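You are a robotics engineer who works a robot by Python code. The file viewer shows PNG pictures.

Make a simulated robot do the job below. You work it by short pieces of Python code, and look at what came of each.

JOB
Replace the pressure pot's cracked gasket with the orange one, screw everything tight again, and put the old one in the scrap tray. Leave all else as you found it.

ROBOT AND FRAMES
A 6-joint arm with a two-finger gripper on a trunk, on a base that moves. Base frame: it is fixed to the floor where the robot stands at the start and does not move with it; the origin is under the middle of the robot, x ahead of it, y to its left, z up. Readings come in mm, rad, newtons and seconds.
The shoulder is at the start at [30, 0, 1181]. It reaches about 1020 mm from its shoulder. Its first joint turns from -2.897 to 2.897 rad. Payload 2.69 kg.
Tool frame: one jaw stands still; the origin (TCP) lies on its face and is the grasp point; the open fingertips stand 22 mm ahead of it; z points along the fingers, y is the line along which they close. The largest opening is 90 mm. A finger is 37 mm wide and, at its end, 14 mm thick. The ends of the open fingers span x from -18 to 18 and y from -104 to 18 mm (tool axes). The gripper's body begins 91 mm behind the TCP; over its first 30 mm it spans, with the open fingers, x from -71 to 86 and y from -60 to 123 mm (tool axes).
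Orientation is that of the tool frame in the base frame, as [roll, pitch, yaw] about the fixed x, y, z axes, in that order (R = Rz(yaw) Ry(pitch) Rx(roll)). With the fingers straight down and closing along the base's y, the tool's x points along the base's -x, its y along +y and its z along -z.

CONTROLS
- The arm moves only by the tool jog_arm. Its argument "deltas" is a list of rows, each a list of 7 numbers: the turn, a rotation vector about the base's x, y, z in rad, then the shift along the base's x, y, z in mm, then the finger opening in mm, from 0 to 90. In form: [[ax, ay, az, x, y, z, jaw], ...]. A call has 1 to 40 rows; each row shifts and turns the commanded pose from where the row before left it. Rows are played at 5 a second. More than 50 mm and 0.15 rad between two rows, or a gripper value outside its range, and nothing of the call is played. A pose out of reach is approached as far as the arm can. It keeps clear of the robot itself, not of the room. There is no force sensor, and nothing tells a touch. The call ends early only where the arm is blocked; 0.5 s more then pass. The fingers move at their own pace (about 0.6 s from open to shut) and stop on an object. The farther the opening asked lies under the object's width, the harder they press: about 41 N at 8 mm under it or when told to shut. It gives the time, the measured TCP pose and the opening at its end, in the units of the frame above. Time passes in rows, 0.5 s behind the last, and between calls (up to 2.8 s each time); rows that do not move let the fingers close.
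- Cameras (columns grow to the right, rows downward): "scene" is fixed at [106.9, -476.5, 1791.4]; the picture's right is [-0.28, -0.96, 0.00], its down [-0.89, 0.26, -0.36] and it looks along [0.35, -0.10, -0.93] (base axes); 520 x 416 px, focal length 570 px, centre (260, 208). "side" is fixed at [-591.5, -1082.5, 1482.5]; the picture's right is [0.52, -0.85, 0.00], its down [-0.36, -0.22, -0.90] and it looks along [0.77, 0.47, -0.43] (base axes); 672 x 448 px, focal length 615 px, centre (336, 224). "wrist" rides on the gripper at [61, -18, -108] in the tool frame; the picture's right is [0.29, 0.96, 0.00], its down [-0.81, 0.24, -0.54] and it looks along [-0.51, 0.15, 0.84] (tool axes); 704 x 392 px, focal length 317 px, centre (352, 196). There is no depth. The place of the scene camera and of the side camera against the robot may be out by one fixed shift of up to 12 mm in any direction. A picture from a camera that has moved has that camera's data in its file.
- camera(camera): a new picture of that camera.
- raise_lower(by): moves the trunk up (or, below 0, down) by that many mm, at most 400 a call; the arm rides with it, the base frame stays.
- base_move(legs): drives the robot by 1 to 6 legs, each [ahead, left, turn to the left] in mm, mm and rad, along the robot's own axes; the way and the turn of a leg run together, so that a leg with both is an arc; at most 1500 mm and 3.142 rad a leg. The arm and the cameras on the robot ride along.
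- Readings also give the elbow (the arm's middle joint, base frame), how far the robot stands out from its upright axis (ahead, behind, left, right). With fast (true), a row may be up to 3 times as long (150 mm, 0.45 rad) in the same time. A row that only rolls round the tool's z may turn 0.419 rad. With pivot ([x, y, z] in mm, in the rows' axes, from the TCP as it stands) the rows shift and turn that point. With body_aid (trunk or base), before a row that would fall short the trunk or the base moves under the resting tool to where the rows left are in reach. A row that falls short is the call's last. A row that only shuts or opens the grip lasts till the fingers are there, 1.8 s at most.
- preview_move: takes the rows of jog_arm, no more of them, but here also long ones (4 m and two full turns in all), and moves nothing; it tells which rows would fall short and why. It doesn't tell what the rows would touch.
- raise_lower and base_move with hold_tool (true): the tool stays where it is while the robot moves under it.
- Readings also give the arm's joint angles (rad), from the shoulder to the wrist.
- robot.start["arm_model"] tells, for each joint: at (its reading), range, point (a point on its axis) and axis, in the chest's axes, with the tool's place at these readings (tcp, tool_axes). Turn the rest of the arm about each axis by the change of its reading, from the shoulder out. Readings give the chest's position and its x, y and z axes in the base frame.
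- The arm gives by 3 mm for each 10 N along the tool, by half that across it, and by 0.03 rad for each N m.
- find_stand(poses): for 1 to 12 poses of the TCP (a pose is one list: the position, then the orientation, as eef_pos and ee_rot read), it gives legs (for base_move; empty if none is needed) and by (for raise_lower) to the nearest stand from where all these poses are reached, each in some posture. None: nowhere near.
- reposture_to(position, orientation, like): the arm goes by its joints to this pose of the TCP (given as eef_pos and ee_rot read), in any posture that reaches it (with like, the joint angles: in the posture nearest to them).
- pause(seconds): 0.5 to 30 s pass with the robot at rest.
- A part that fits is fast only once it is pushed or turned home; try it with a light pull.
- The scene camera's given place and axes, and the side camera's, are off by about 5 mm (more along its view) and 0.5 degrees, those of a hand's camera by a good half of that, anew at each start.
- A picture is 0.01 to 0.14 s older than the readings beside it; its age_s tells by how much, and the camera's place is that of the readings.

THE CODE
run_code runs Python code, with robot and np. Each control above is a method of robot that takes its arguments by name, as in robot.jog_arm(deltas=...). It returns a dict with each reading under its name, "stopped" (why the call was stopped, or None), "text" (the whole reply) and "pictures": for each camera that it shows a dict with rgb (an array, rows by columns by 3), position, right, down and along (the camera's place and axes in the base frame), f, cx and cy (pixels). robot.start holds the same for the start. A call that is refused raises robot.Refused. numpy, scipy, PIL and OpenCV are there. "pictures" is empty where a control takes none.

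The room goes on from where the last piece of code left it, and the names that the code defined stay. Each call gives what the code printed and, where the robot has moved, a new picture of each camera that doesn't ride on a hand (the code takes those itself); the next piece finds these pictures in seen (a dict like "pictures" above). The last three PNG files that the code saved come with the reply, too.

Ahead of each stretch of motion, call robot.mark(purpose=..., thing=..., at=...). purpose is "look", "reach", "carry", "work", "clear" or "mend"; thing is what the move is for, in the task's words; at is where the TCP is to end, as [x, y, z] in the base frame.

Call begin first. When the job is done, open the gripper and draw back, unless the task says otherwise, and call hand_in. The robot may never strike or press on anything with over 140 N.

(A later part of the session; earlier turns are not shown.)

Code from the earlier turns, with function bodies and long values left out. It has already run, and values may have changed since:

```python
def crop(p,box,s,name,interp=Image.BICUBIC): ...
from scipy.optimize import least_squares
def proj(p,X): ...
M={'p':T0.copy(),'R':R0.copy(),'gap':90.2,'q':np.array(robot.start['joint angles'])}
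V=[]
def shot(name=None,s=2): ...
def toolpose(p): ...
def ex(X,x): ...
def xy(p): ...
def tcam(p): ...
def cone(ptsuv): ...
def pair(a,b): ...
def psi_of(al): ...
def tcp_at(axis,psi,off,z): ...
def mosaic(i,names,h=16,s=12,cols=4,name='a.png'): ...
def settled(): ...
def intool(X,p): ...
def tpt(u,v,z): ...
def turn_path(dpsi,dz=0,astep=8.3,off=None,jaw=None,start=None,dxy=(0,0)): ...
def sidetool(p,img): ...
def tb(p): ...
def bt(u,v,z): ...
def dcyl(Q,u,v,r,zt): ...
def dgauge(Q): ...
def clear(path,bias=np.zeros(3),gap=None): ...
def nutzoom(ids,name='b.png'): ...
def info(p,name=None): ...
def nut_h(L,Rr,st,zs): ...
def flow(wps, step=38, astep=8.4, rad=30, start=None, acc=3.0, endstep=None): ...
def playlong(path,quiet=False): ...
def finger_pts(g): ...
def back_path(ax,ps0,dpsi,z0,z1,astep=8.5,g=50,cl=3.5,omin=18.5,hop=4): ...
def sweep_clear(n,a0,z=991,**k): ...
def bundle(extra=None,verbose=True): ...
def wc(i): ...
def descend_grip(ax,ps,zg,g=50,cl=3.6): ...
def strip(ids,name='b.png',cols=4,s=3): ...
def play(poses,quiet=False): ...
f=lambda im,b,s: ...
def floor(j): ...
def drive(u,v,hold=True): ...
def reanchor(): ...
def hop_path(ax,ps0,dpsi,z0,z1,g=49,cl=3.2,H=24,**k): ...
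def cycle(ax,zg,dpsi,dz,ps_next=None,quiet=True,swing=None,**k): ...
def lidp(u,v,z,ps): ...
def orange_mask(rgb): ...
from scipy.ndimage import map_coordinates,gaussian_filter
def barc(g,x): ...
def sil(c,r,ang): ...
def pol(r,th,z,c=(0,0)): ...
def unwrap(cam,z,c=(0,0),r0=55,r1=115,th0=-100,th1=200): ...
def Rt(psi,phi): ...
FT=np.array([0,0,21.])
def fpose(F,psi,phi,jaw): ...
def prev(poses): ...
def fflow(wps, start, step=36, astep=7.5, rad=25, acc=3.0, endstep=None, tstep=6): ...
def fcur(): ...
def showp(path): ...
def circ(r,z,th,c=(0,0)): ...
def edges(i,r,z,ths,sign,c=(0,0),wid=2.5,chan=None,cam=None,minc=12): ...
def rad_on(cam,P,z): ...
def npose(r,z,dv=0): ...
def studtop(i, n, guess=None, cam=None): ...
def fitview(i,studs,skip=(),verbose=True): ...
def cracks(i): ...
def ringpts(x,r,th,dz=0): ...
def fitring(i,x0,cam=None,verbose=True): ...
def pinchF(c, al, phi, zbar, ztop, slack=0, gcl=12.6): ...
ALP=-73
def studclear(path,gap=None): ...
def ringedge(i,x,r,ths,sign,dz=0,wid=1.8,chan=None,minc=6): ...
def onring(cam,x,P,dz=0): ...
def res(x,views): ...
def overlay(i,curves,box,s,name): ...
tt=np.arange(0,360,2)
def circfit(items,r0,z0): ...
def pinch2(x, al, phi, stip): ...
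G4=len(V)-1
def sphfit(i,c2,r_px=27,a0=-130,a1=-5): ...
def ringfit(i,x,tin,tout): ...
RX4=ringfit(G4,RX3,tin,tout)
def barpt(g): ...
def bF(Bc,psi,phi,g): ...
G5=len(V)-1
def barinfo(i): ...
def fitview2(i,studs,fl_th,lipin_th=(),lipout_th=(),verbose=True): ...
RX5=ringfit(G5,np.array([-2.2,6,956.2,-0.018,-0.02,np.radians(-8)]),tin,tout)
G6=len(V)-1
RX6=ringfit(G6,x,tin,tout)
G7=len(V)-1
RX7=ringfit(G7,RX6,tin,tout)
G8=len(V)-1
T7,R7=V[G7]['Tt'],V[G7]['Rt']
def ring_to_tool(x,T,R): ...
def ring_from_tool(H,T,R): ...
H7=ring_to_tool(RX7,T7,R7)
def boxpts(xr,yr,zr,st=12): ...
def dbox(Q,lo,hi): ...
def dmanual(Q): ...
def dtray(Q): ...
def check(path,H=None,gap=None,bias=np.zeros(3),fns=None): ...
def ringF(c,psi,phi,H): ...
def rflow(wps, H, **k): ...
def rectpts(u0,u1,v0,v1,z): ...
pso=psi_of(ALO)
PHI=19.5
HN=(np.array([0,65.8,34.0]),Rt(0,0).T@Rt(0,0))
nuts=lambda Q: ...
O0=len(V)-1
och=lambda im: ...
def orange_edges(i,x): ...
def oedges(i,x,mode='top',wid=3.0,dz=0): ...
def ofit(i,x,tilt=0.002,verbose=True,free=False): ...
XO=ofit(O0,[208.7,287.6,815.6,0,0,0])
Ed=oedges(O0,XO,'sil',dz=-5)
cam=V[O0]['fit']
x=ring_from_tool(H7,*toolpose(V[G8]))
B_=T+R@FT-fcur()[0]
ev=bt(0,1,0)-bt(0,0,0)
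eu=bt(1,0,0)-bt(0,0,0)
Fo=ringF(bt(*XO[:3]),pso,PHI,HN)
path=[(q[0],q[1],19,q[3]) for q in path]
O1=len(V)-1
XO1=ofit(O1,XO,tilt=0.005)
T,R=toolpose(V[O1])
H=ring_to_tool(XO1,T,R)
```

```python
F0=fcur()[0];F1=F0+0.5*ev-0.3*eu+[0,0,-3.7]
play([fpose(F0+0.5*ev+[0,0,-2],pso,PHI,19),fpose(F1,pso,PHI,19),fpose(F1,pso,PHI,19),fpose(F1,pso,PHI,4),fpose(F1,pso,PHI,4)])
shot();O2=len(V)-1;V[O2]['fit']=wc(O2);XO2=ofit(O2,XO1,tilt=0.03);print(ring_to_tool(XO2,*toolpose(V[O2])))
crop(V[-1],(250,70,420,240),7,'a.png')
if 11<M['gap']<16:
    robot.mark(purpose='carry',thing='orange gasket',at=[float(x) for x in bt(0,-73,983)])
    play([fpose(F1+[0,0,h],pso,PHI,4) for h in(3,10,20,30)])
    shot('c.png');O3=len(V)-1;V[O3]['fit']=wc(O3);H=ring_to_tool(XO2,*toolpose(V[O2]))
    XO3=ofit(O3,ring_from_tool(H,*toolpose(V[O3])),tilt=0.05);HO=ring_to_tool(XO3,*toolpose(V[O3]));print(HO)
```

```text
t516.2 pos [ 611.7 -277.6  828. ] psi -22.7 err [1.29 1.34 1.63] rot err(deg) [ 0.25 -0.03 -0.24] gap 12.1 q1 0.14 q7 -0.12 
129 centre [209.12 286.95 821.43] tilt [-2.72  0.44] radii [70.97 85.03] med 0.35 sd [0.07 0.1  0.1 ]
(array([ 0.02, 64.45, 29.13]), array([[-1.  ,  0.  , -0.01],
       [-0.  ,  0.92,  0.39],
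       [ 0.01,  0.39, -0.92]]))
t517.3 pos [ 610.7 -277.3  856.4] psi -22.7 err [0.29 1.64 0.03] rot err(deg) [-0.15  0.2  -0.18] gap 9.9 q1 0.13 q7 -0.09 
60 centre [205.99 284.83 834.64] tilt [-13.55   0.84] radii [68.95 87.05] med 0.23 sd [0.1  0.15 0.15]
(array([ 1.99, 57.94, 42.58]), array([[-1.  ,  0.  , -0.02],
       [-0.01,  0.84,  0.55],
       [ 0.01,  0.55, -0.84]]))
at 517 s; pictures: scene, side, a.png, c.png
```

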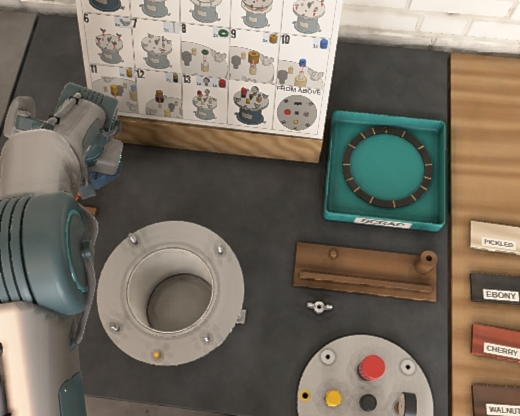

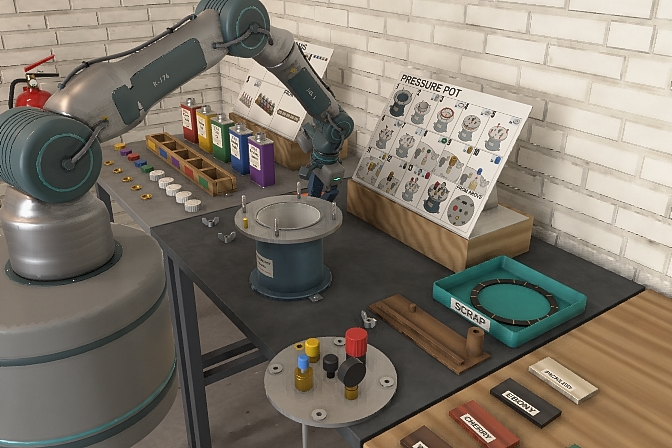

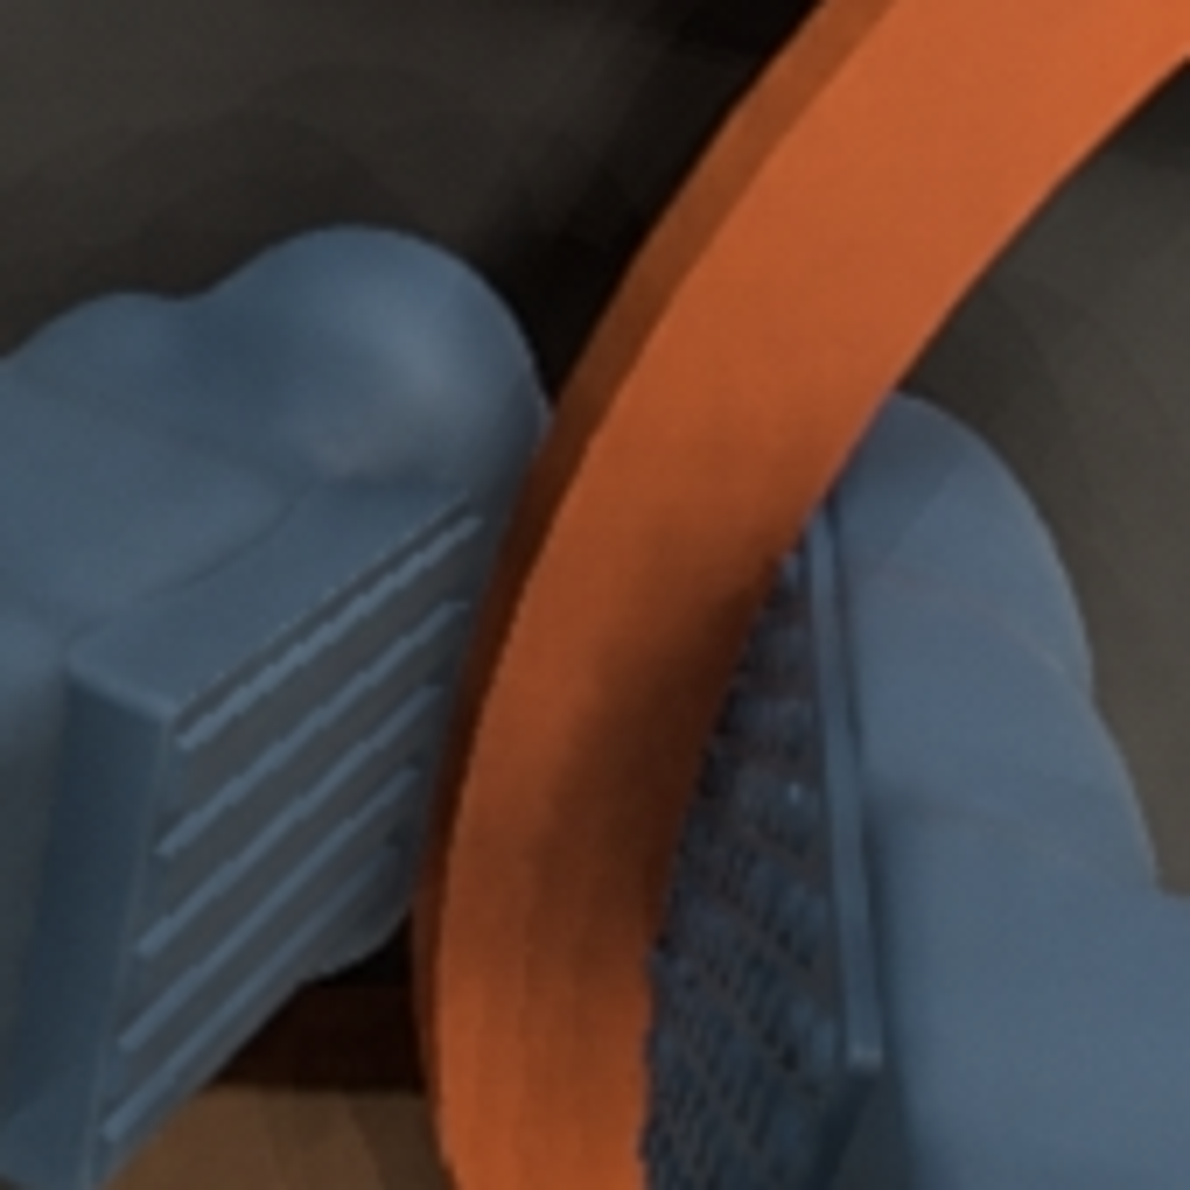

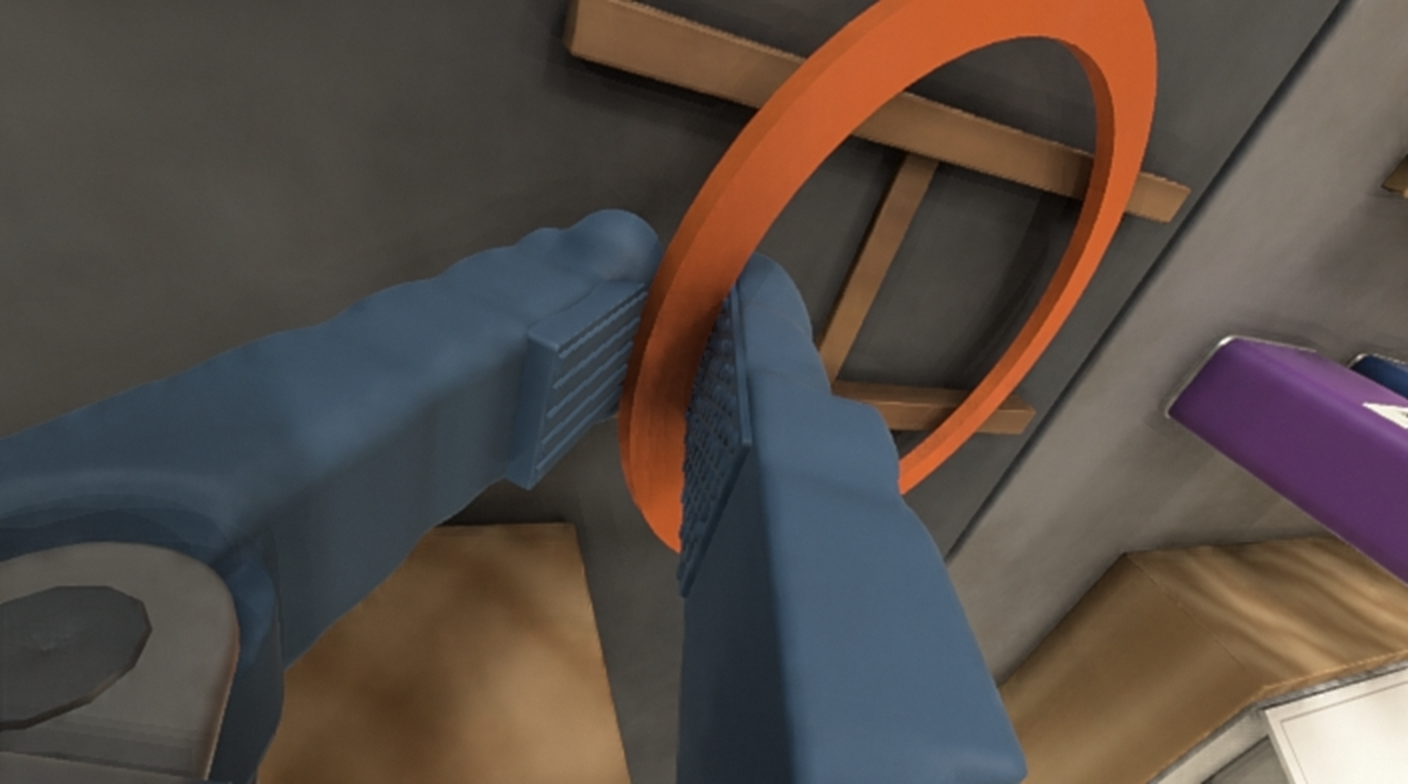

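```python
robot.mark(purpose='mend',thing='orange gasket',at=[float(x) for x in fpose(F1,pso,PHI,19)[0]])
play([fpose(F1+[0,0,h],pso,PHI,4) for h in(26,19,12,6,2.5,1.5)]+[fpose(F1+[0,0,1.5],pso,PHI,13),fpose(F1+[0,0,1.5],pso,PHI,16.5),fpose(F1+[0,0,1.5],pso,PHI,20)])
shot('c.png');O4=len(V)-1;V[O4]['fit']=wc(O4);info(V[-1])
XO4=ofit(O4,XO1,tilt=0.02);T,R=toolpose(V[O4]);H=ring_to_tool(XO4,T,R);print(H[0],H[1][:,2])
def edgeinfo(H):
    e=np.array([0,1,0.]);n=H[1][:,2];e=e-n*(e@n);e/=np.linalg.norm(e)
    print('x %.1f'%H[0][0],'pad line',(H[0]-69.5*e)[1:],'outer top',(H[0]-85*e)[1:],'lean %.1f'%np.degrees(np.arcsin(e[2])),'roll %.1f'%np.degrees(np.arcsin(n[0])))
edgeinfo(H);edgeinfo(H7)
crop(V[-1],(250,70,420,240),7,'a.png')
```

```text
t519.8 pos [ 611.5 -275.8  828.5] psi -22.7 err [1.09 3.14 0.63] rot err(deg) [-0.26  0.37 -0.24] gap 19.6 q1 0.13 q7 -0.10 
   settled [ 611.91 -274.18  826.7 ] err [ 1.5   4.76 -1.17] yaw err -0.09 
149 centre [209.39 284.4  818.34] tilt [-1.13 -0.21] radii [70.93 85.07] med 0.34 sd [0.06 0.07 0.08]
[-1.   60.52 30.06] [ 0.    0.35 -0.94]
x -1.0 pad line [-4.61  5.79] outer top [-19.13   0.38] lean 20.4 roll 0.3
x -1.3 pad line [ 0.2  11.01] outer top [-14.43   5.88] lean 19.3 roll 0.7
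at 520 s; pictures: scene, side, c.png, a.png
```

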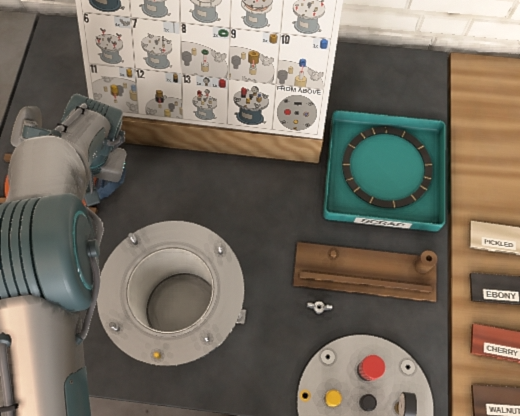

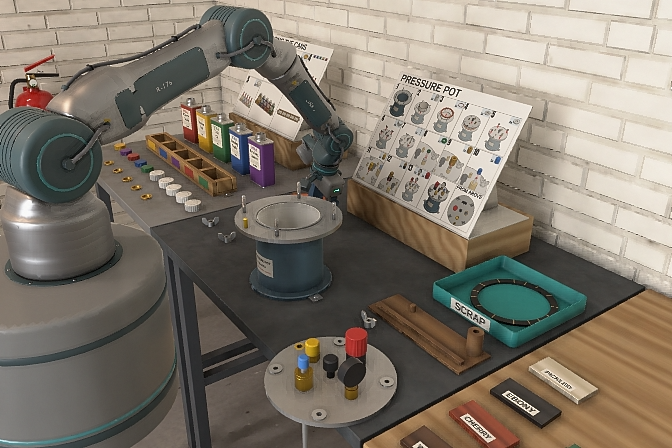

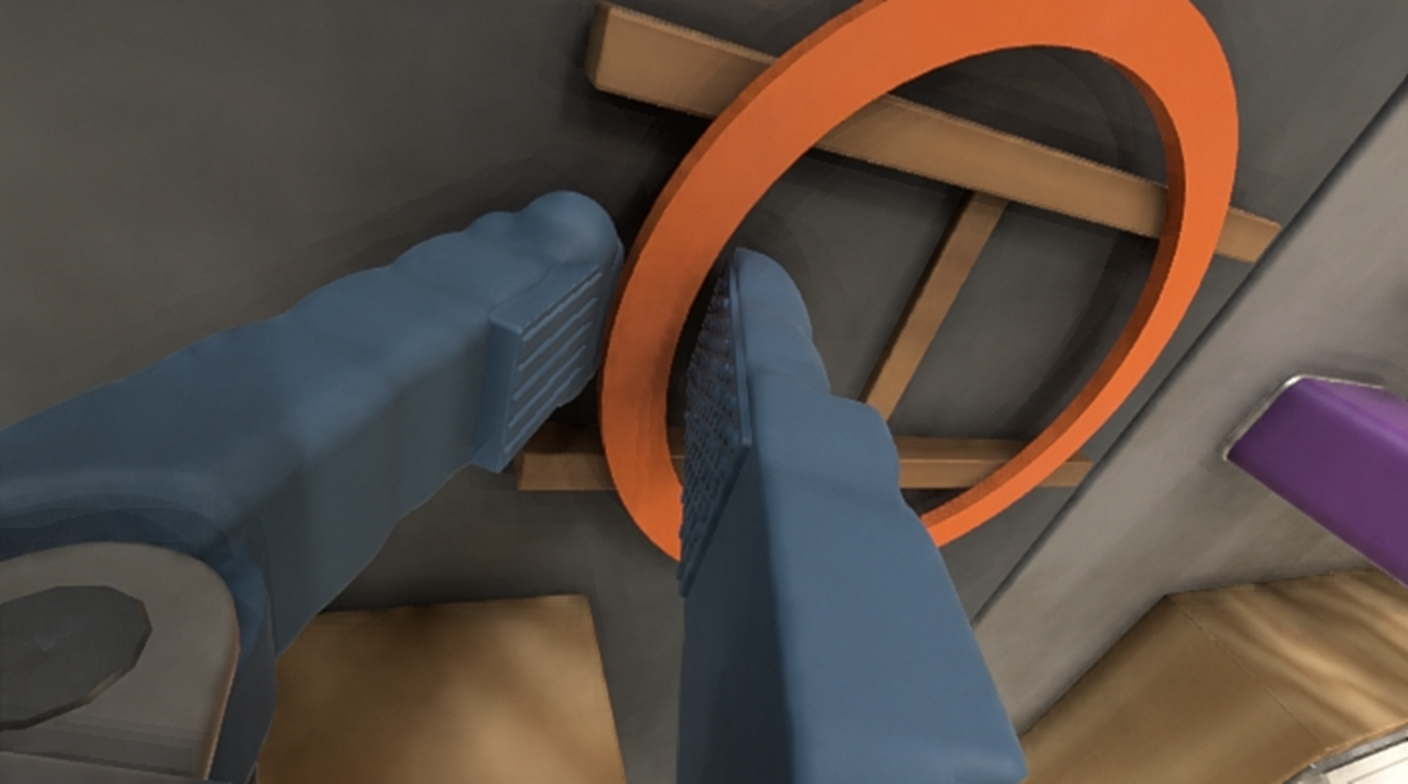

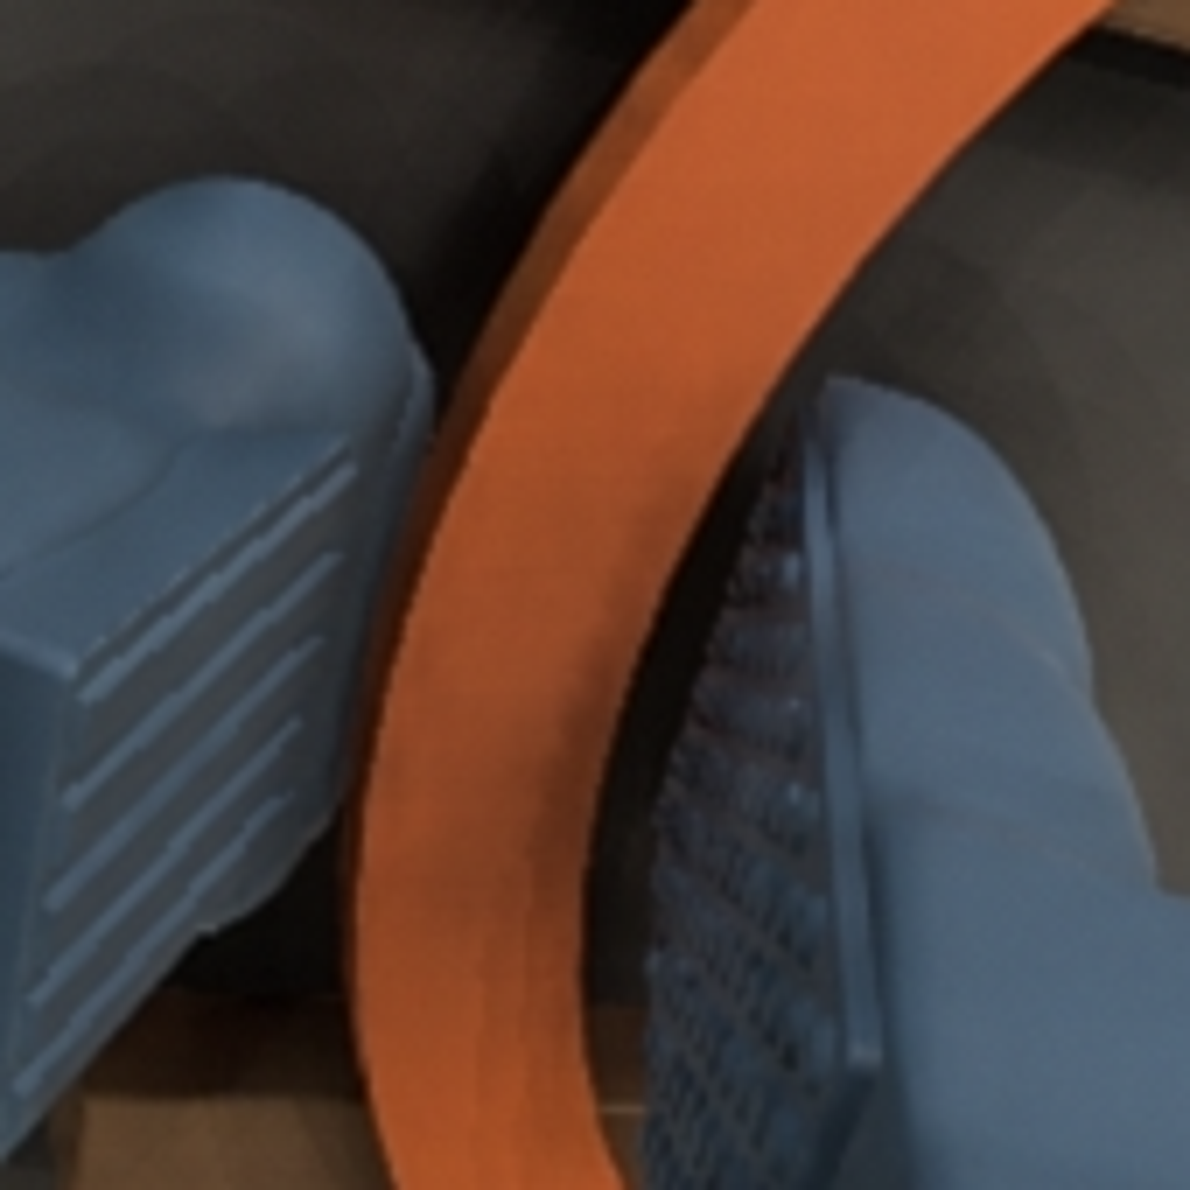

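```python
def prof(H,th,g):
    e=np.array([0,1,0.]);n=H[1][:,2];e=e-n*(e@n);e/=np.linalg.norm(e);b=barpt(g)
    t=H[0]-85*e;u=t-th*n;be=np.arctan2(b[1]+48,b[2]+86.5)
    J=lambda p:np.array([(p-b)[1]*np.cos(be)-(p-b)[2]*np.sin(be),(p-b)[1]*np.sin(be)+(p-b)[2]*np.cos(be)])
    print('g',g,'top',t[1:],'bottom',u[1:],'pad line',(H[0]-69.5*e)[1:],'| in jaw frame (from bar centre): top',J(t),'bottom',J(u),'beta %.0f'%np.degrees(be))
prof(ring_to_tool(RX5,V[G5]['Tt'],V[G5]['Rt']),4,17.2)
prof(ring_to_tool(RX6,V[G6]['Tt'],V[G6]['Rt']),4,19.5)
prof(H7,4,13.2)
for g in(12,9,6,3,1.1): prof(ring_to_tool(RX4,V[G4]['Tt'],V[G4]['Rt']),4,g)
prof(ring_to_tool(XO2,*toolpose(V[O2])),5,12.1)
prof(ring_to_tool(XO4,*toolpose(V[O4])),5,19.6)
for g in (17,15): prof((HN[0],H[1]),5,g)
```

```text
g 17.2 top [-17.84   7.47] bottom [-18.99  11.3 ] pad line [-2.99 11.92] | in jaw frame (from bar centre): top [9.89 6.19] bottom [7.96 9.7 ] beta 12
g 19.5 top [-20.4    8.09] bottom [-21.65  11.89] pad line [-5.67 12.91] | in jaw frame (from bar centre): top [9.75 6.05] bottom [7.83 9.55] beta 11
g 13.2 top [-14.43   5.88] bottom [-15.75   9.65] pad line [ 0.2  11.01] | in jaw frame (from bar centre): top [9.19 5.86] bottom [6.96 9.18] beta 15
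g 12 top [-14.74   9.21] bottom [-16.29  12.89] pad line [-0.45 15.21] | in jaw frame (from bar centre): top [6.69 9.1 ] bottom [ 4.21 12.24] beta 15
g 9 top [-14.74   9.21] bottom [-16.29  12.89] pad line [-0.45 15.21] | in jaw frame (from bar centre): top [3.25 9.27] bottom [ 0.67 12.33] beta 17
g 6 top [-14.74   9.21] bottom [-16.29  12.89] pad line [-0.45 15.21] | in jaw frame (from bar centre): top [-0.23  9.32] bottom [-2.91 12.29] beta 19
g 3 top [-14.74   9.21] bottom [-16.29  12.89] pad line [-0.45 15.21] | in jaw frame (from bar centre): top [-3.76  9.25] bottom [-6.54 12.12] beta 21
g 1.1 top [-14.74   9.21] bottom [-16.29  12.89] pad line [-0.45 15.21] | in jaw frame (from bar centre): top [-6.01  9.14] bottom [-8.85 11.95] beta 23
g 12.1 top [-13.95  -3.71] bottom [-15.88   0.9 ] pad line [0.35 2.28] | in jaw frame (from bar centre): top [10.97 -3.16] bottom [7.89 0.78] beta 15
g 19.6 top [-19.13   0.38] bottom [-20.88   5.07] pad line [-4.61  5.79] | in jaw frame (from bar centre): top [12.52 -1.31] bottom [9.95 2.98] beta 11
g 17 top [-13.85   4.32] bottom [-15.6    9.01] pad line [0.67 9.73] | in jaw frame (from bar centre): top [14.23  3.98] bottom [11.54  8.19] beta 12
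g 15 top [-13.85   4.32] bottom [-15.6    9.01] pad line [0.67 9.73] | in jaw frame (from bar centre): top [12.09  4.27] bottom [9.3  8.42] beta 13
at 520 s; pictures: none, as the robot has not moved
```

```python
def HNom(phi,ztop=6.5,slack=0):
    e=np.array([0,np.cos(np.radians(phi)),np.sin(np.radians(phi))])
    return (np.array([0,-15.5*e[1]-slack,ztop])+85*e,None)
PHI=12;T,R=toolpose(V[O4]);B_=T+R@FT-fcur()[0]
XR=np.r_[XO4[:2],XO4[2]-85*abs(XO4[3]),0,0,0];print(XR,B_)
F2=ringF(bt(*XR[:3]),pso,PHI,HNom(PHI,6.5,0.8))-B_;F0=fcur()[0];print(tb(F2)-tb(F0))
path=[fpose(F0-2.2*ev,pso,19.5,20),fpose(F0-4.2*ev+[0,0,0.2],pso,18.5,20),fpose(0.5*(F0-4.2*ev+F2),pso,15.5,20),fpose(F2,pso,13,20),fpose(F2,pso,PHI,20)]
play(path)
def olook(x,tilt=0.02):
    shot('c.png');i=len(V)-1;V[i]['fit']=wc(i);X=ofit(i,x,tilt=tilt);H=ring_to_tool(X,*toolpose(V[i]));edgeinfo(H);prof(H,5,V[i]['gap']);crop(V[i],(250,70,420,240),7,'a.png');return X,H
XO5,H5=olook(XR)
```

```text
[209.39 284.4  816.66   0.     0.     0.  ] [ 1.46  4.71 -1.19]
[ 1.09 -6.26 -1.09]
t521.3 pos [ 611.9 -280.9  828.2] psi -22.7 err [1.89 1.84 0.63] rot err(deg) [-0.4   0.29 -0.35] gap 19.6 q1 0.10 q7 0.10 
150 centre [207.73 281.02 815.58] tilt [ 0.05 -0.1 ] radii [70.93 85.07] med 0.31 sd [0.06 0.07 0.09]
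x 1.1 pad line [-2.86  9.25] outer top [-18.04   6.11] lean 11.7 roll 0.1
g 19.6 top [-18.04   6.11] bottom [-19.05  11.01] pad line [-2.86  9.25] | in jaw frame (from bar centre): top [12.54  4.53] bottom [10.65  9.16] beta 11
at 521 s; pictures: scene, side, c.png, a.png
```

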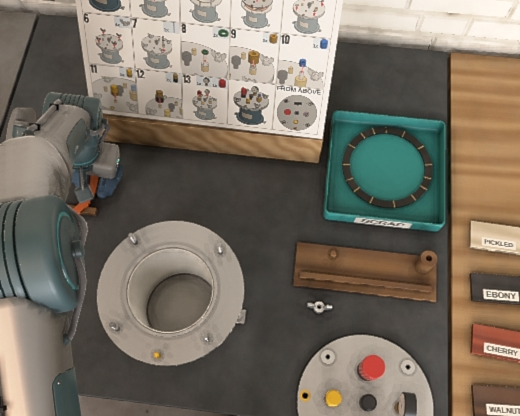

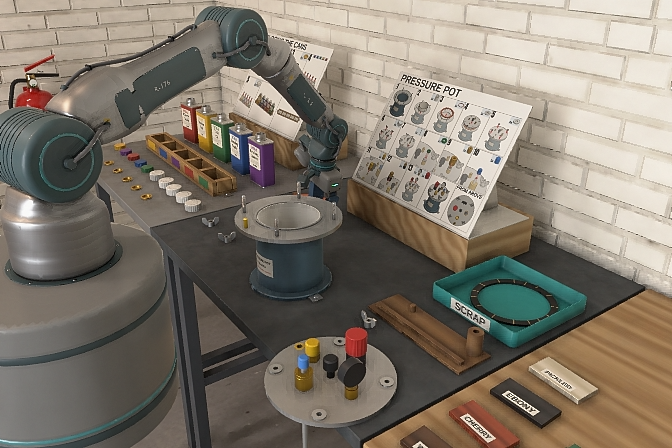

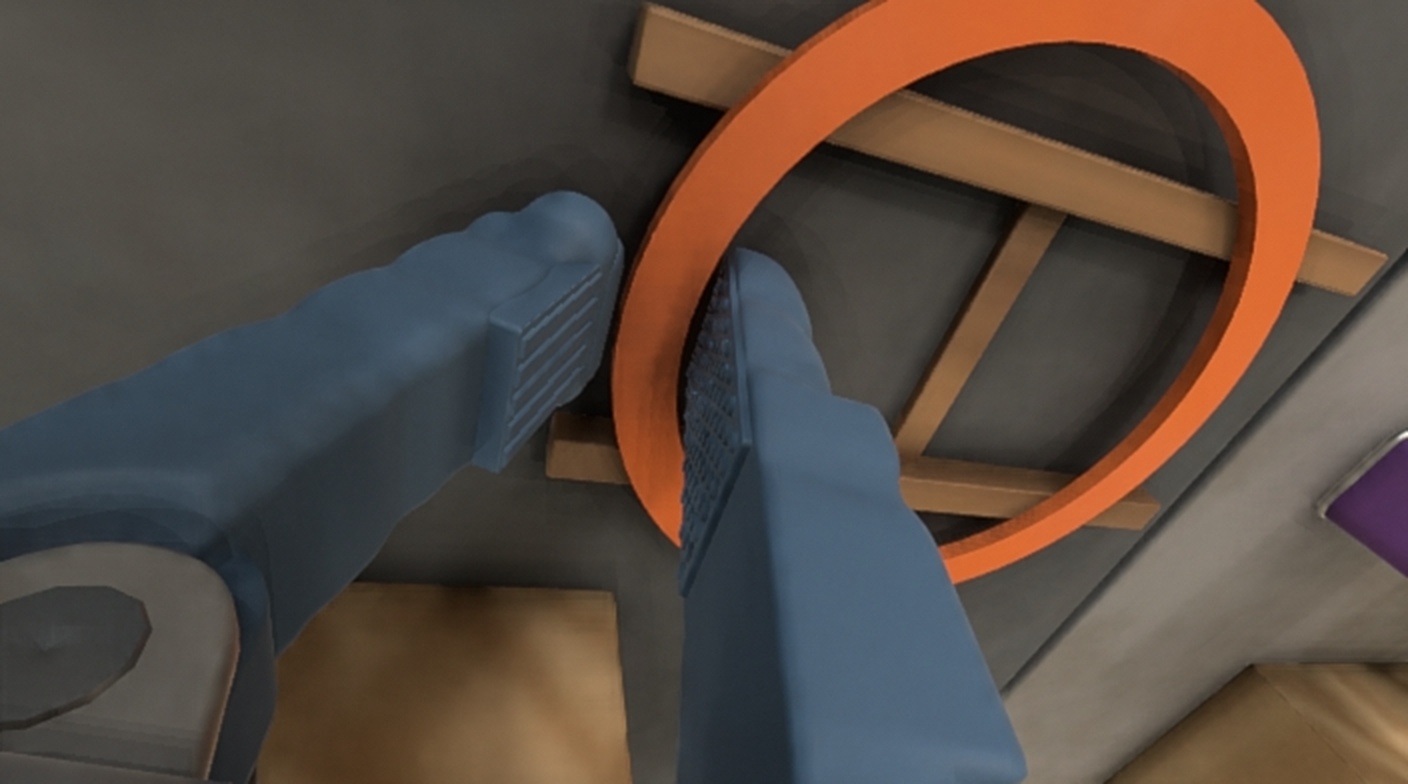

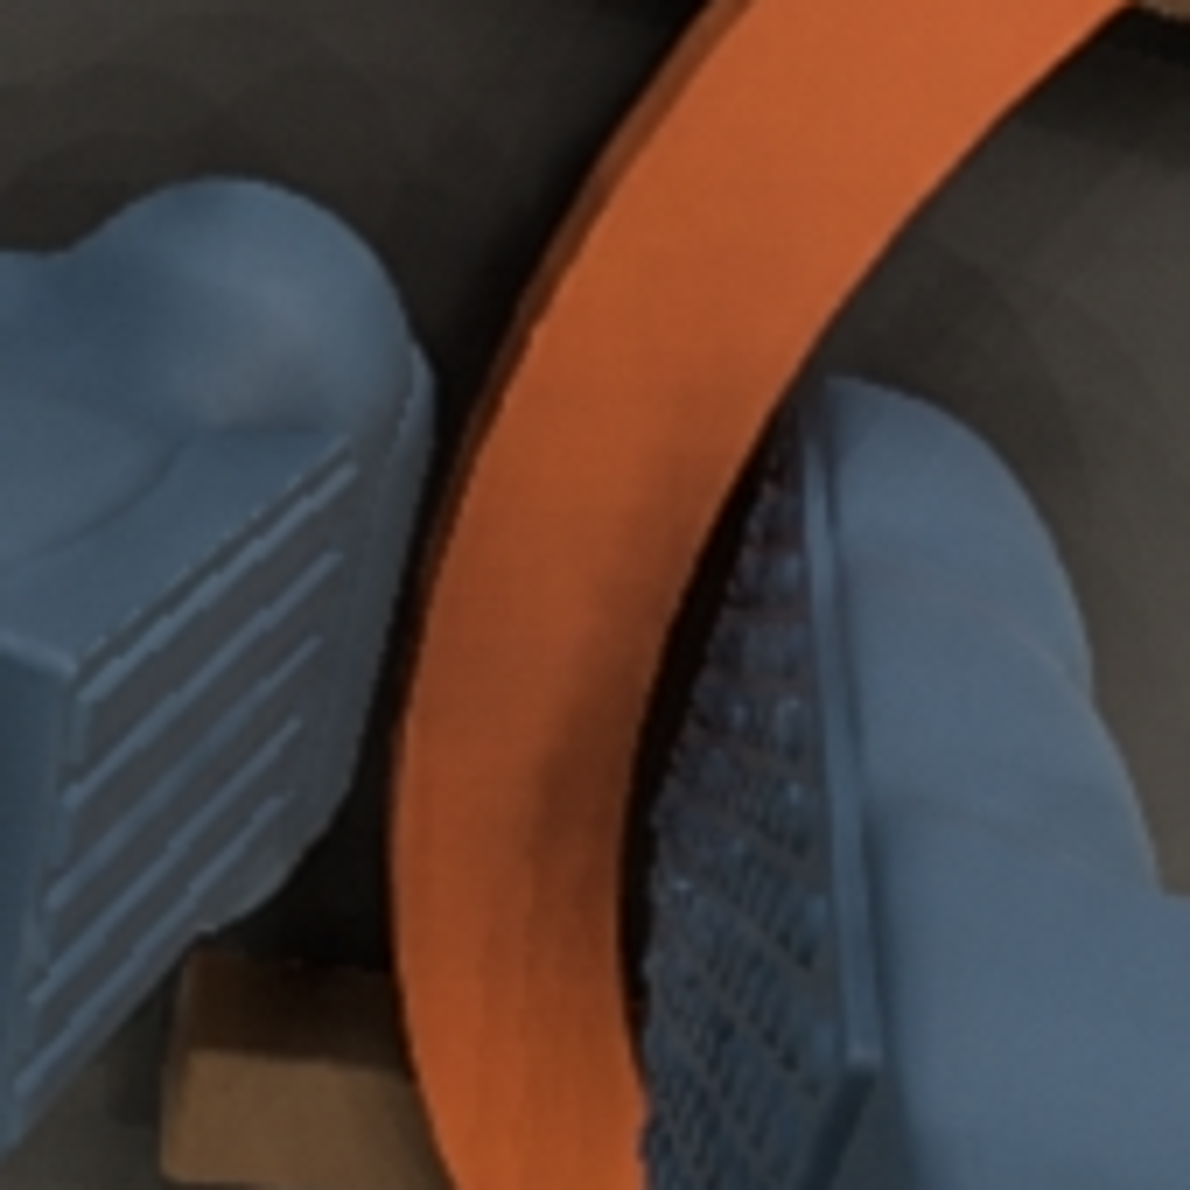

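```python
F3=fcur()[0]-2.0*ev+[0,0,0.9]
play([fpose(F3,pso,PHI,20),fpose(F3,pso,PHI,20),fpose(F3,pso,PHI,16.7),fpose(F3,pso,PHI,13.4)])
XO6,H6=olook(XO5)
```

```text
t522.5 pos [ 612.  -282.7  828. ] psi -22.7 err [ 2.79  1.94 -0.47] rot err(deg) [-0.18  0.38 -0.29] gap 14.5 q1 0.10 q7 0.10 
144 centre [209.55 281.92 816.8 ] tilt [-0.26  0.02] radii [70.92 85.08] med 0.27 sd [0.06 0.08 0.09]
x 0.4 pad line [-0.06 10.41] outer top [-15.22   7.17] lean 12.1 roll 0.1
g 14.5 top [-15.22   7.17] bottom [-16.27  12.06] pad line [-0.06 10.41] | in jaw frame (from bar centre): top [9.54 6.78] bottom [ 7.36 11.28] beta 14
at 523 s; pictures: scene, side, c.png, a.png
```

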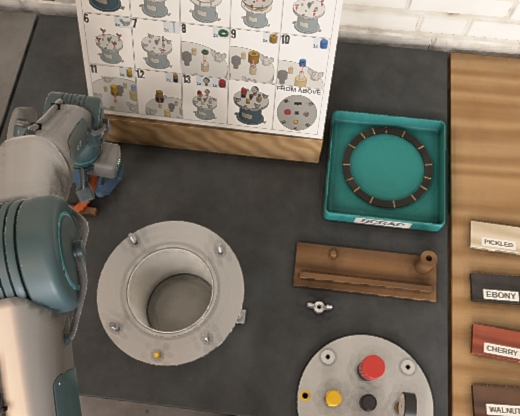

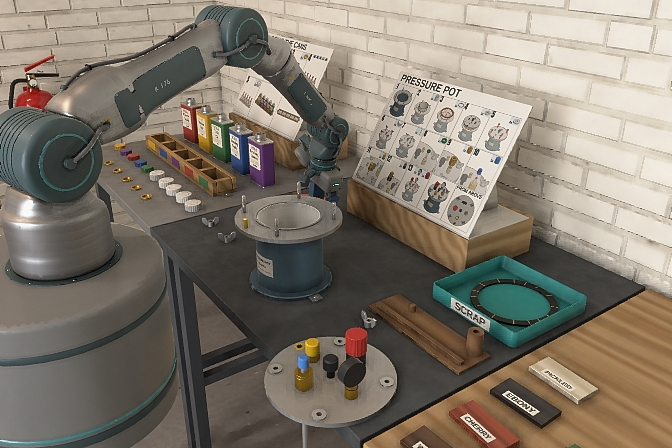

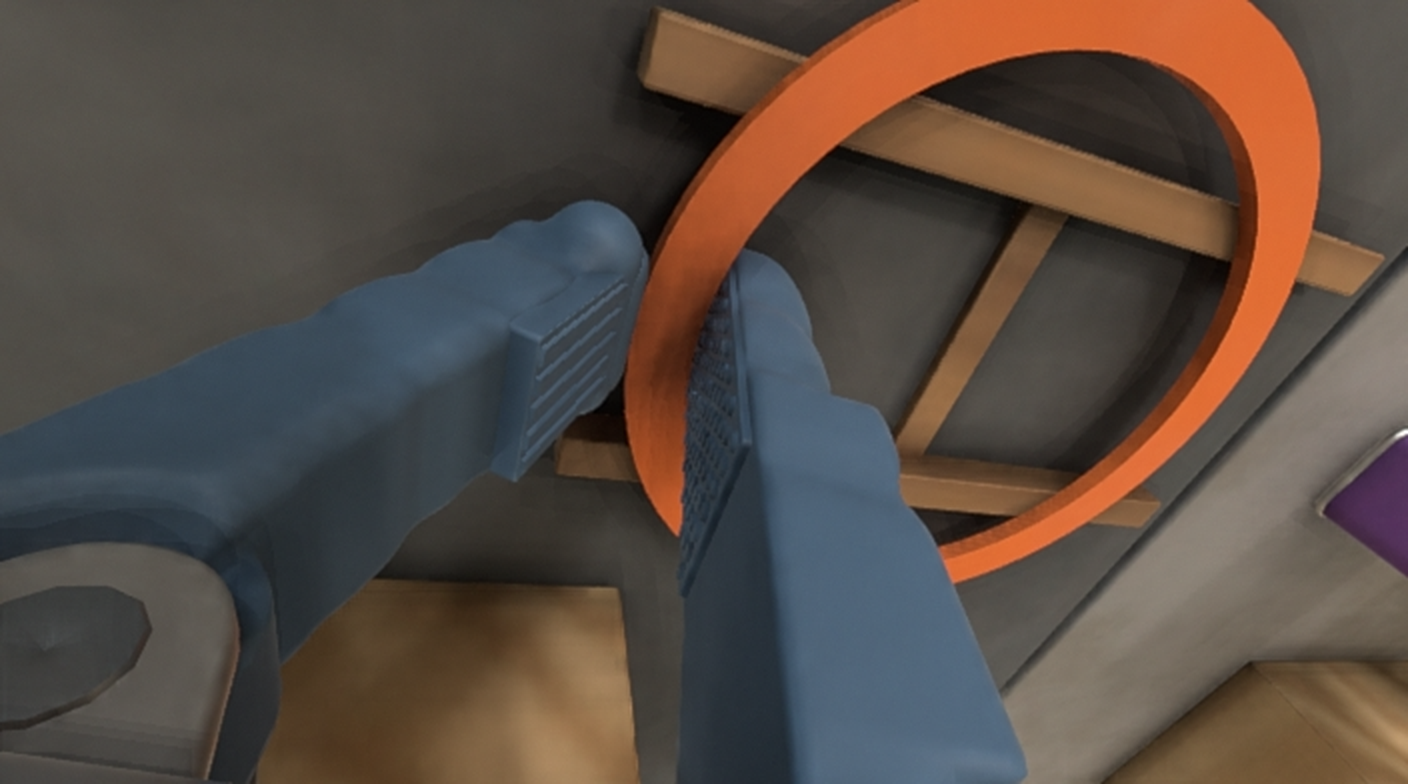

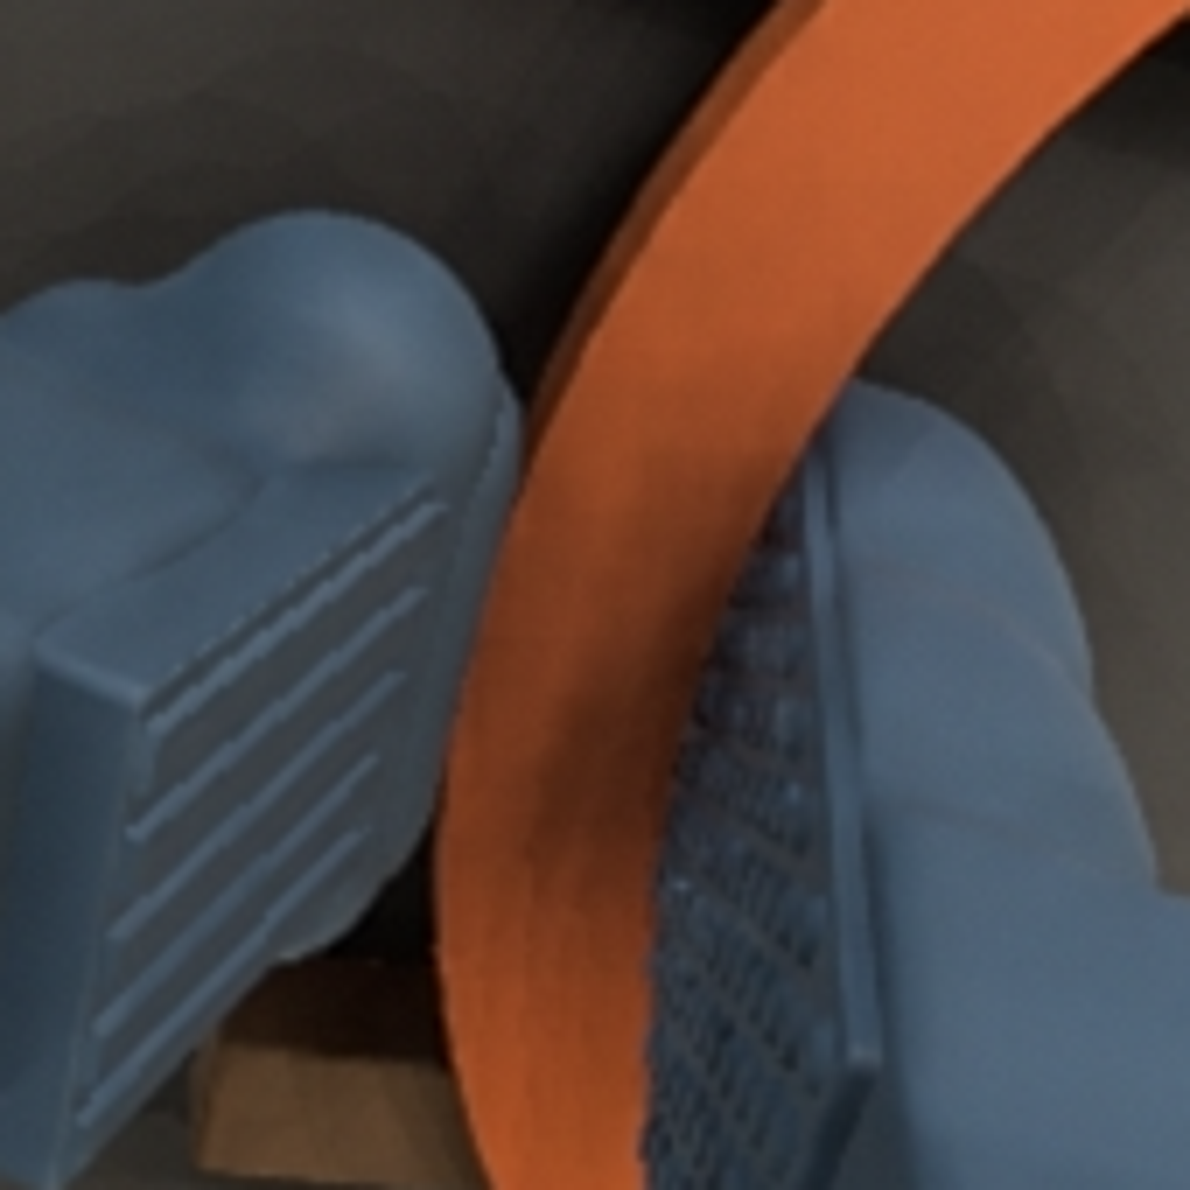

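```python
play([fpose(F3,pso,PHI,10.2),fpose(F3,pso,PHI,7)])
XO7,H7o=olook(XO6)
if M['gap']>13.3:
    robot.mark(purpose='carry',thing='orange gasket',at=[float(x) for x in bt(0,-71,983)])
    play([fpose(F3+[0,0,h],pso,PHI,7) for h in(2,7,14,20)])
    x=XO7.copy();x[2]+=19
    XO8,HO=olook(x,0.05)
```

```text
t523.3 pos [ 612.4 -282.8  827.9] psi -22.7 err [ 3.19  1.84 -0.57] rot err(deg) [ 0.15 -0.01  0.11] gap 13.1 q1 0.10 q7 0.08 
140 centre [210.06 281.77 816.87] tilt [-0.26 -0.11] radii [70.92 85.08] med 0.36 sd [0.07 0.09 0.1 ]
x 0.1 pad line [ 0.47 10.32] outer top [-14.66   6.96] lean 12.5 roll 0.1
g 13.1 top [-14.66   6.96] bottom [-15.74  11.84] pad line [ 0.47 10.32] | in jaw frame (from bar centre): top [8.58 6.86] bottom [ 6.3  11.31] beta 15
at 523 s; pictures: scene, side, c.png, a.png
```

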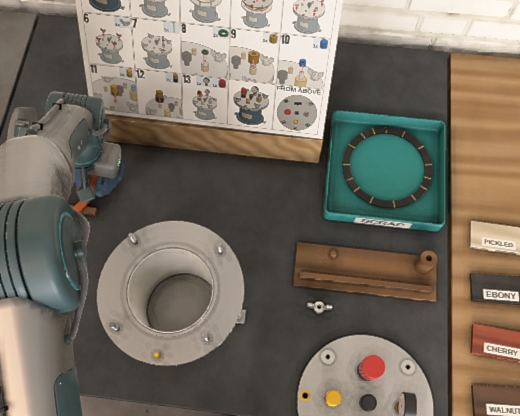

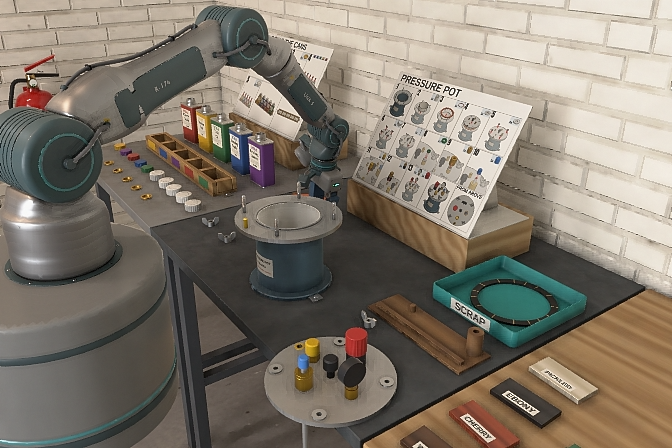

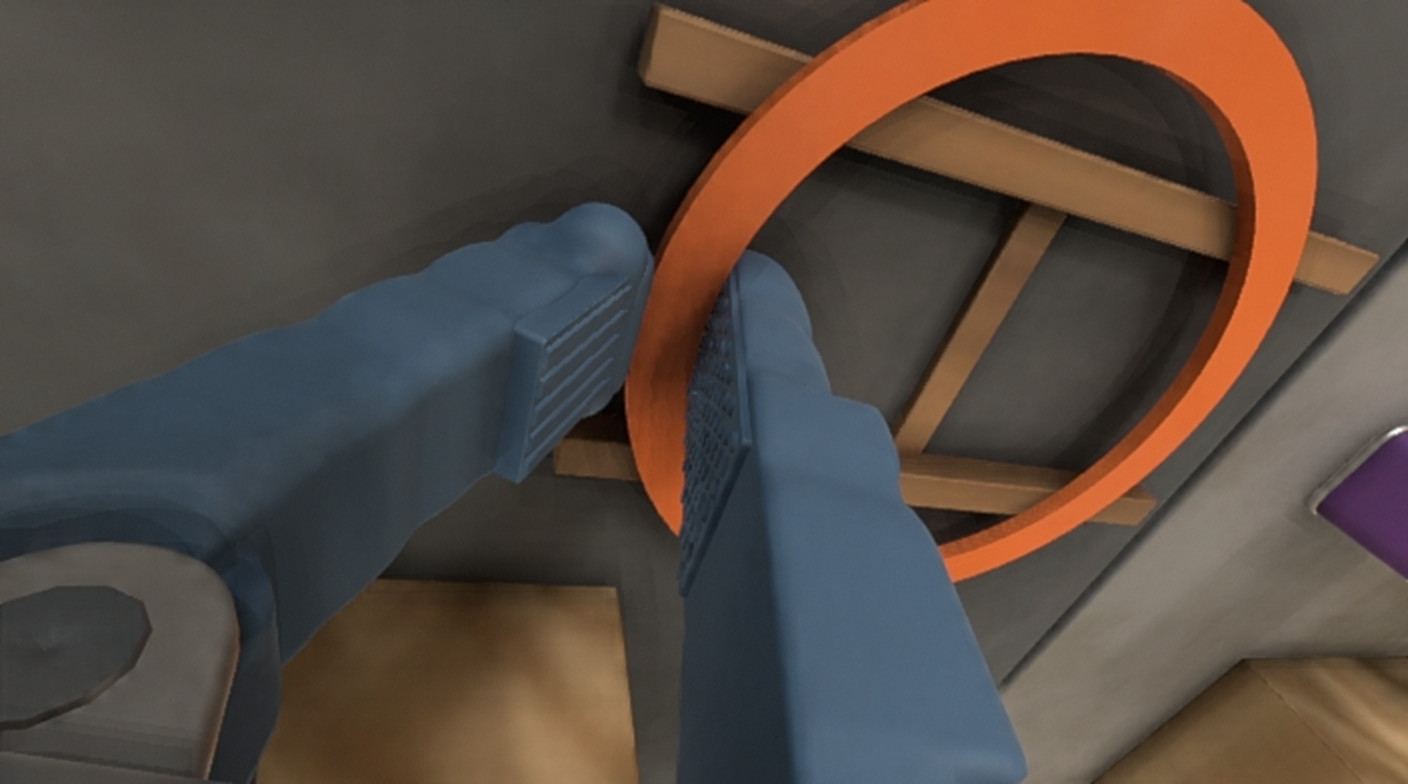

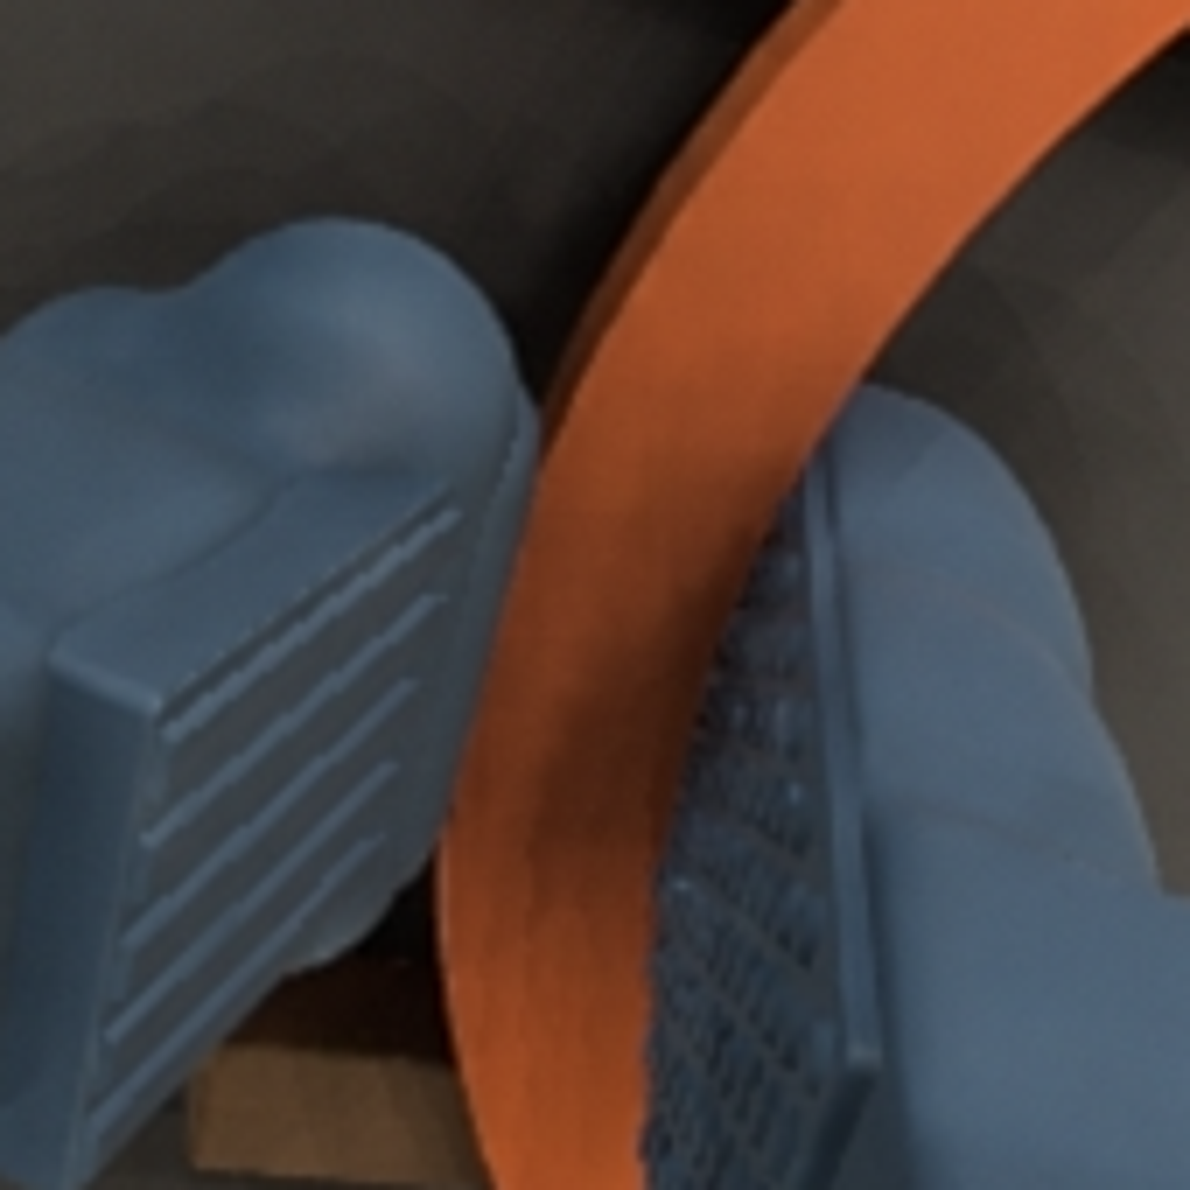

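```python
robot.mark(purpose='carry',thing='orange gasket',at=[float(x) for x in bt(0,-71,983)])
play([fpose(F3+[0,0,h],pso,PHI,7) for h in(2,7,14,20)])
x=XO7.copy();x[2]+=19
XO8,HO=olook(x,0.05);print(HO)
```

```text
t524.5 pos [ 611.5 -282.1  848. ] psi -22.7 err [ 2.29  2.54 -0.47] rot err(deg) [-0.07  0.33 -0.12] gap 13.1 q1 0.10 q7 0.10 
130 centre [210.41 282.08 835.89] tilt [-0.98  0.02] radii [70.92 85.08] med 0.27 sd [0.07 0.08 0.1 ]
x 0.0 pad line [ 0.55 10.32] outer top [-14.56   6.87] lean 12.9 roll 0.1
g 13.1 top [-14.56   6.87] bottom [-15.67  11.74] pad line [ 0.55 10.32] | in jaw frame (from bar centre): top [8.71 6.79] bottom [ 6.39 11.23] beta 15
(array([ 0.03, 68.31, 25.79]), array([[-1.  ,  0.  ,  0.  ],
       [ 0.  ,  0.97,  0.22],
       [-0.  ,  0.22, -0.97]]))
at 524 s; pictures: scene, side, c.png, a.png
```

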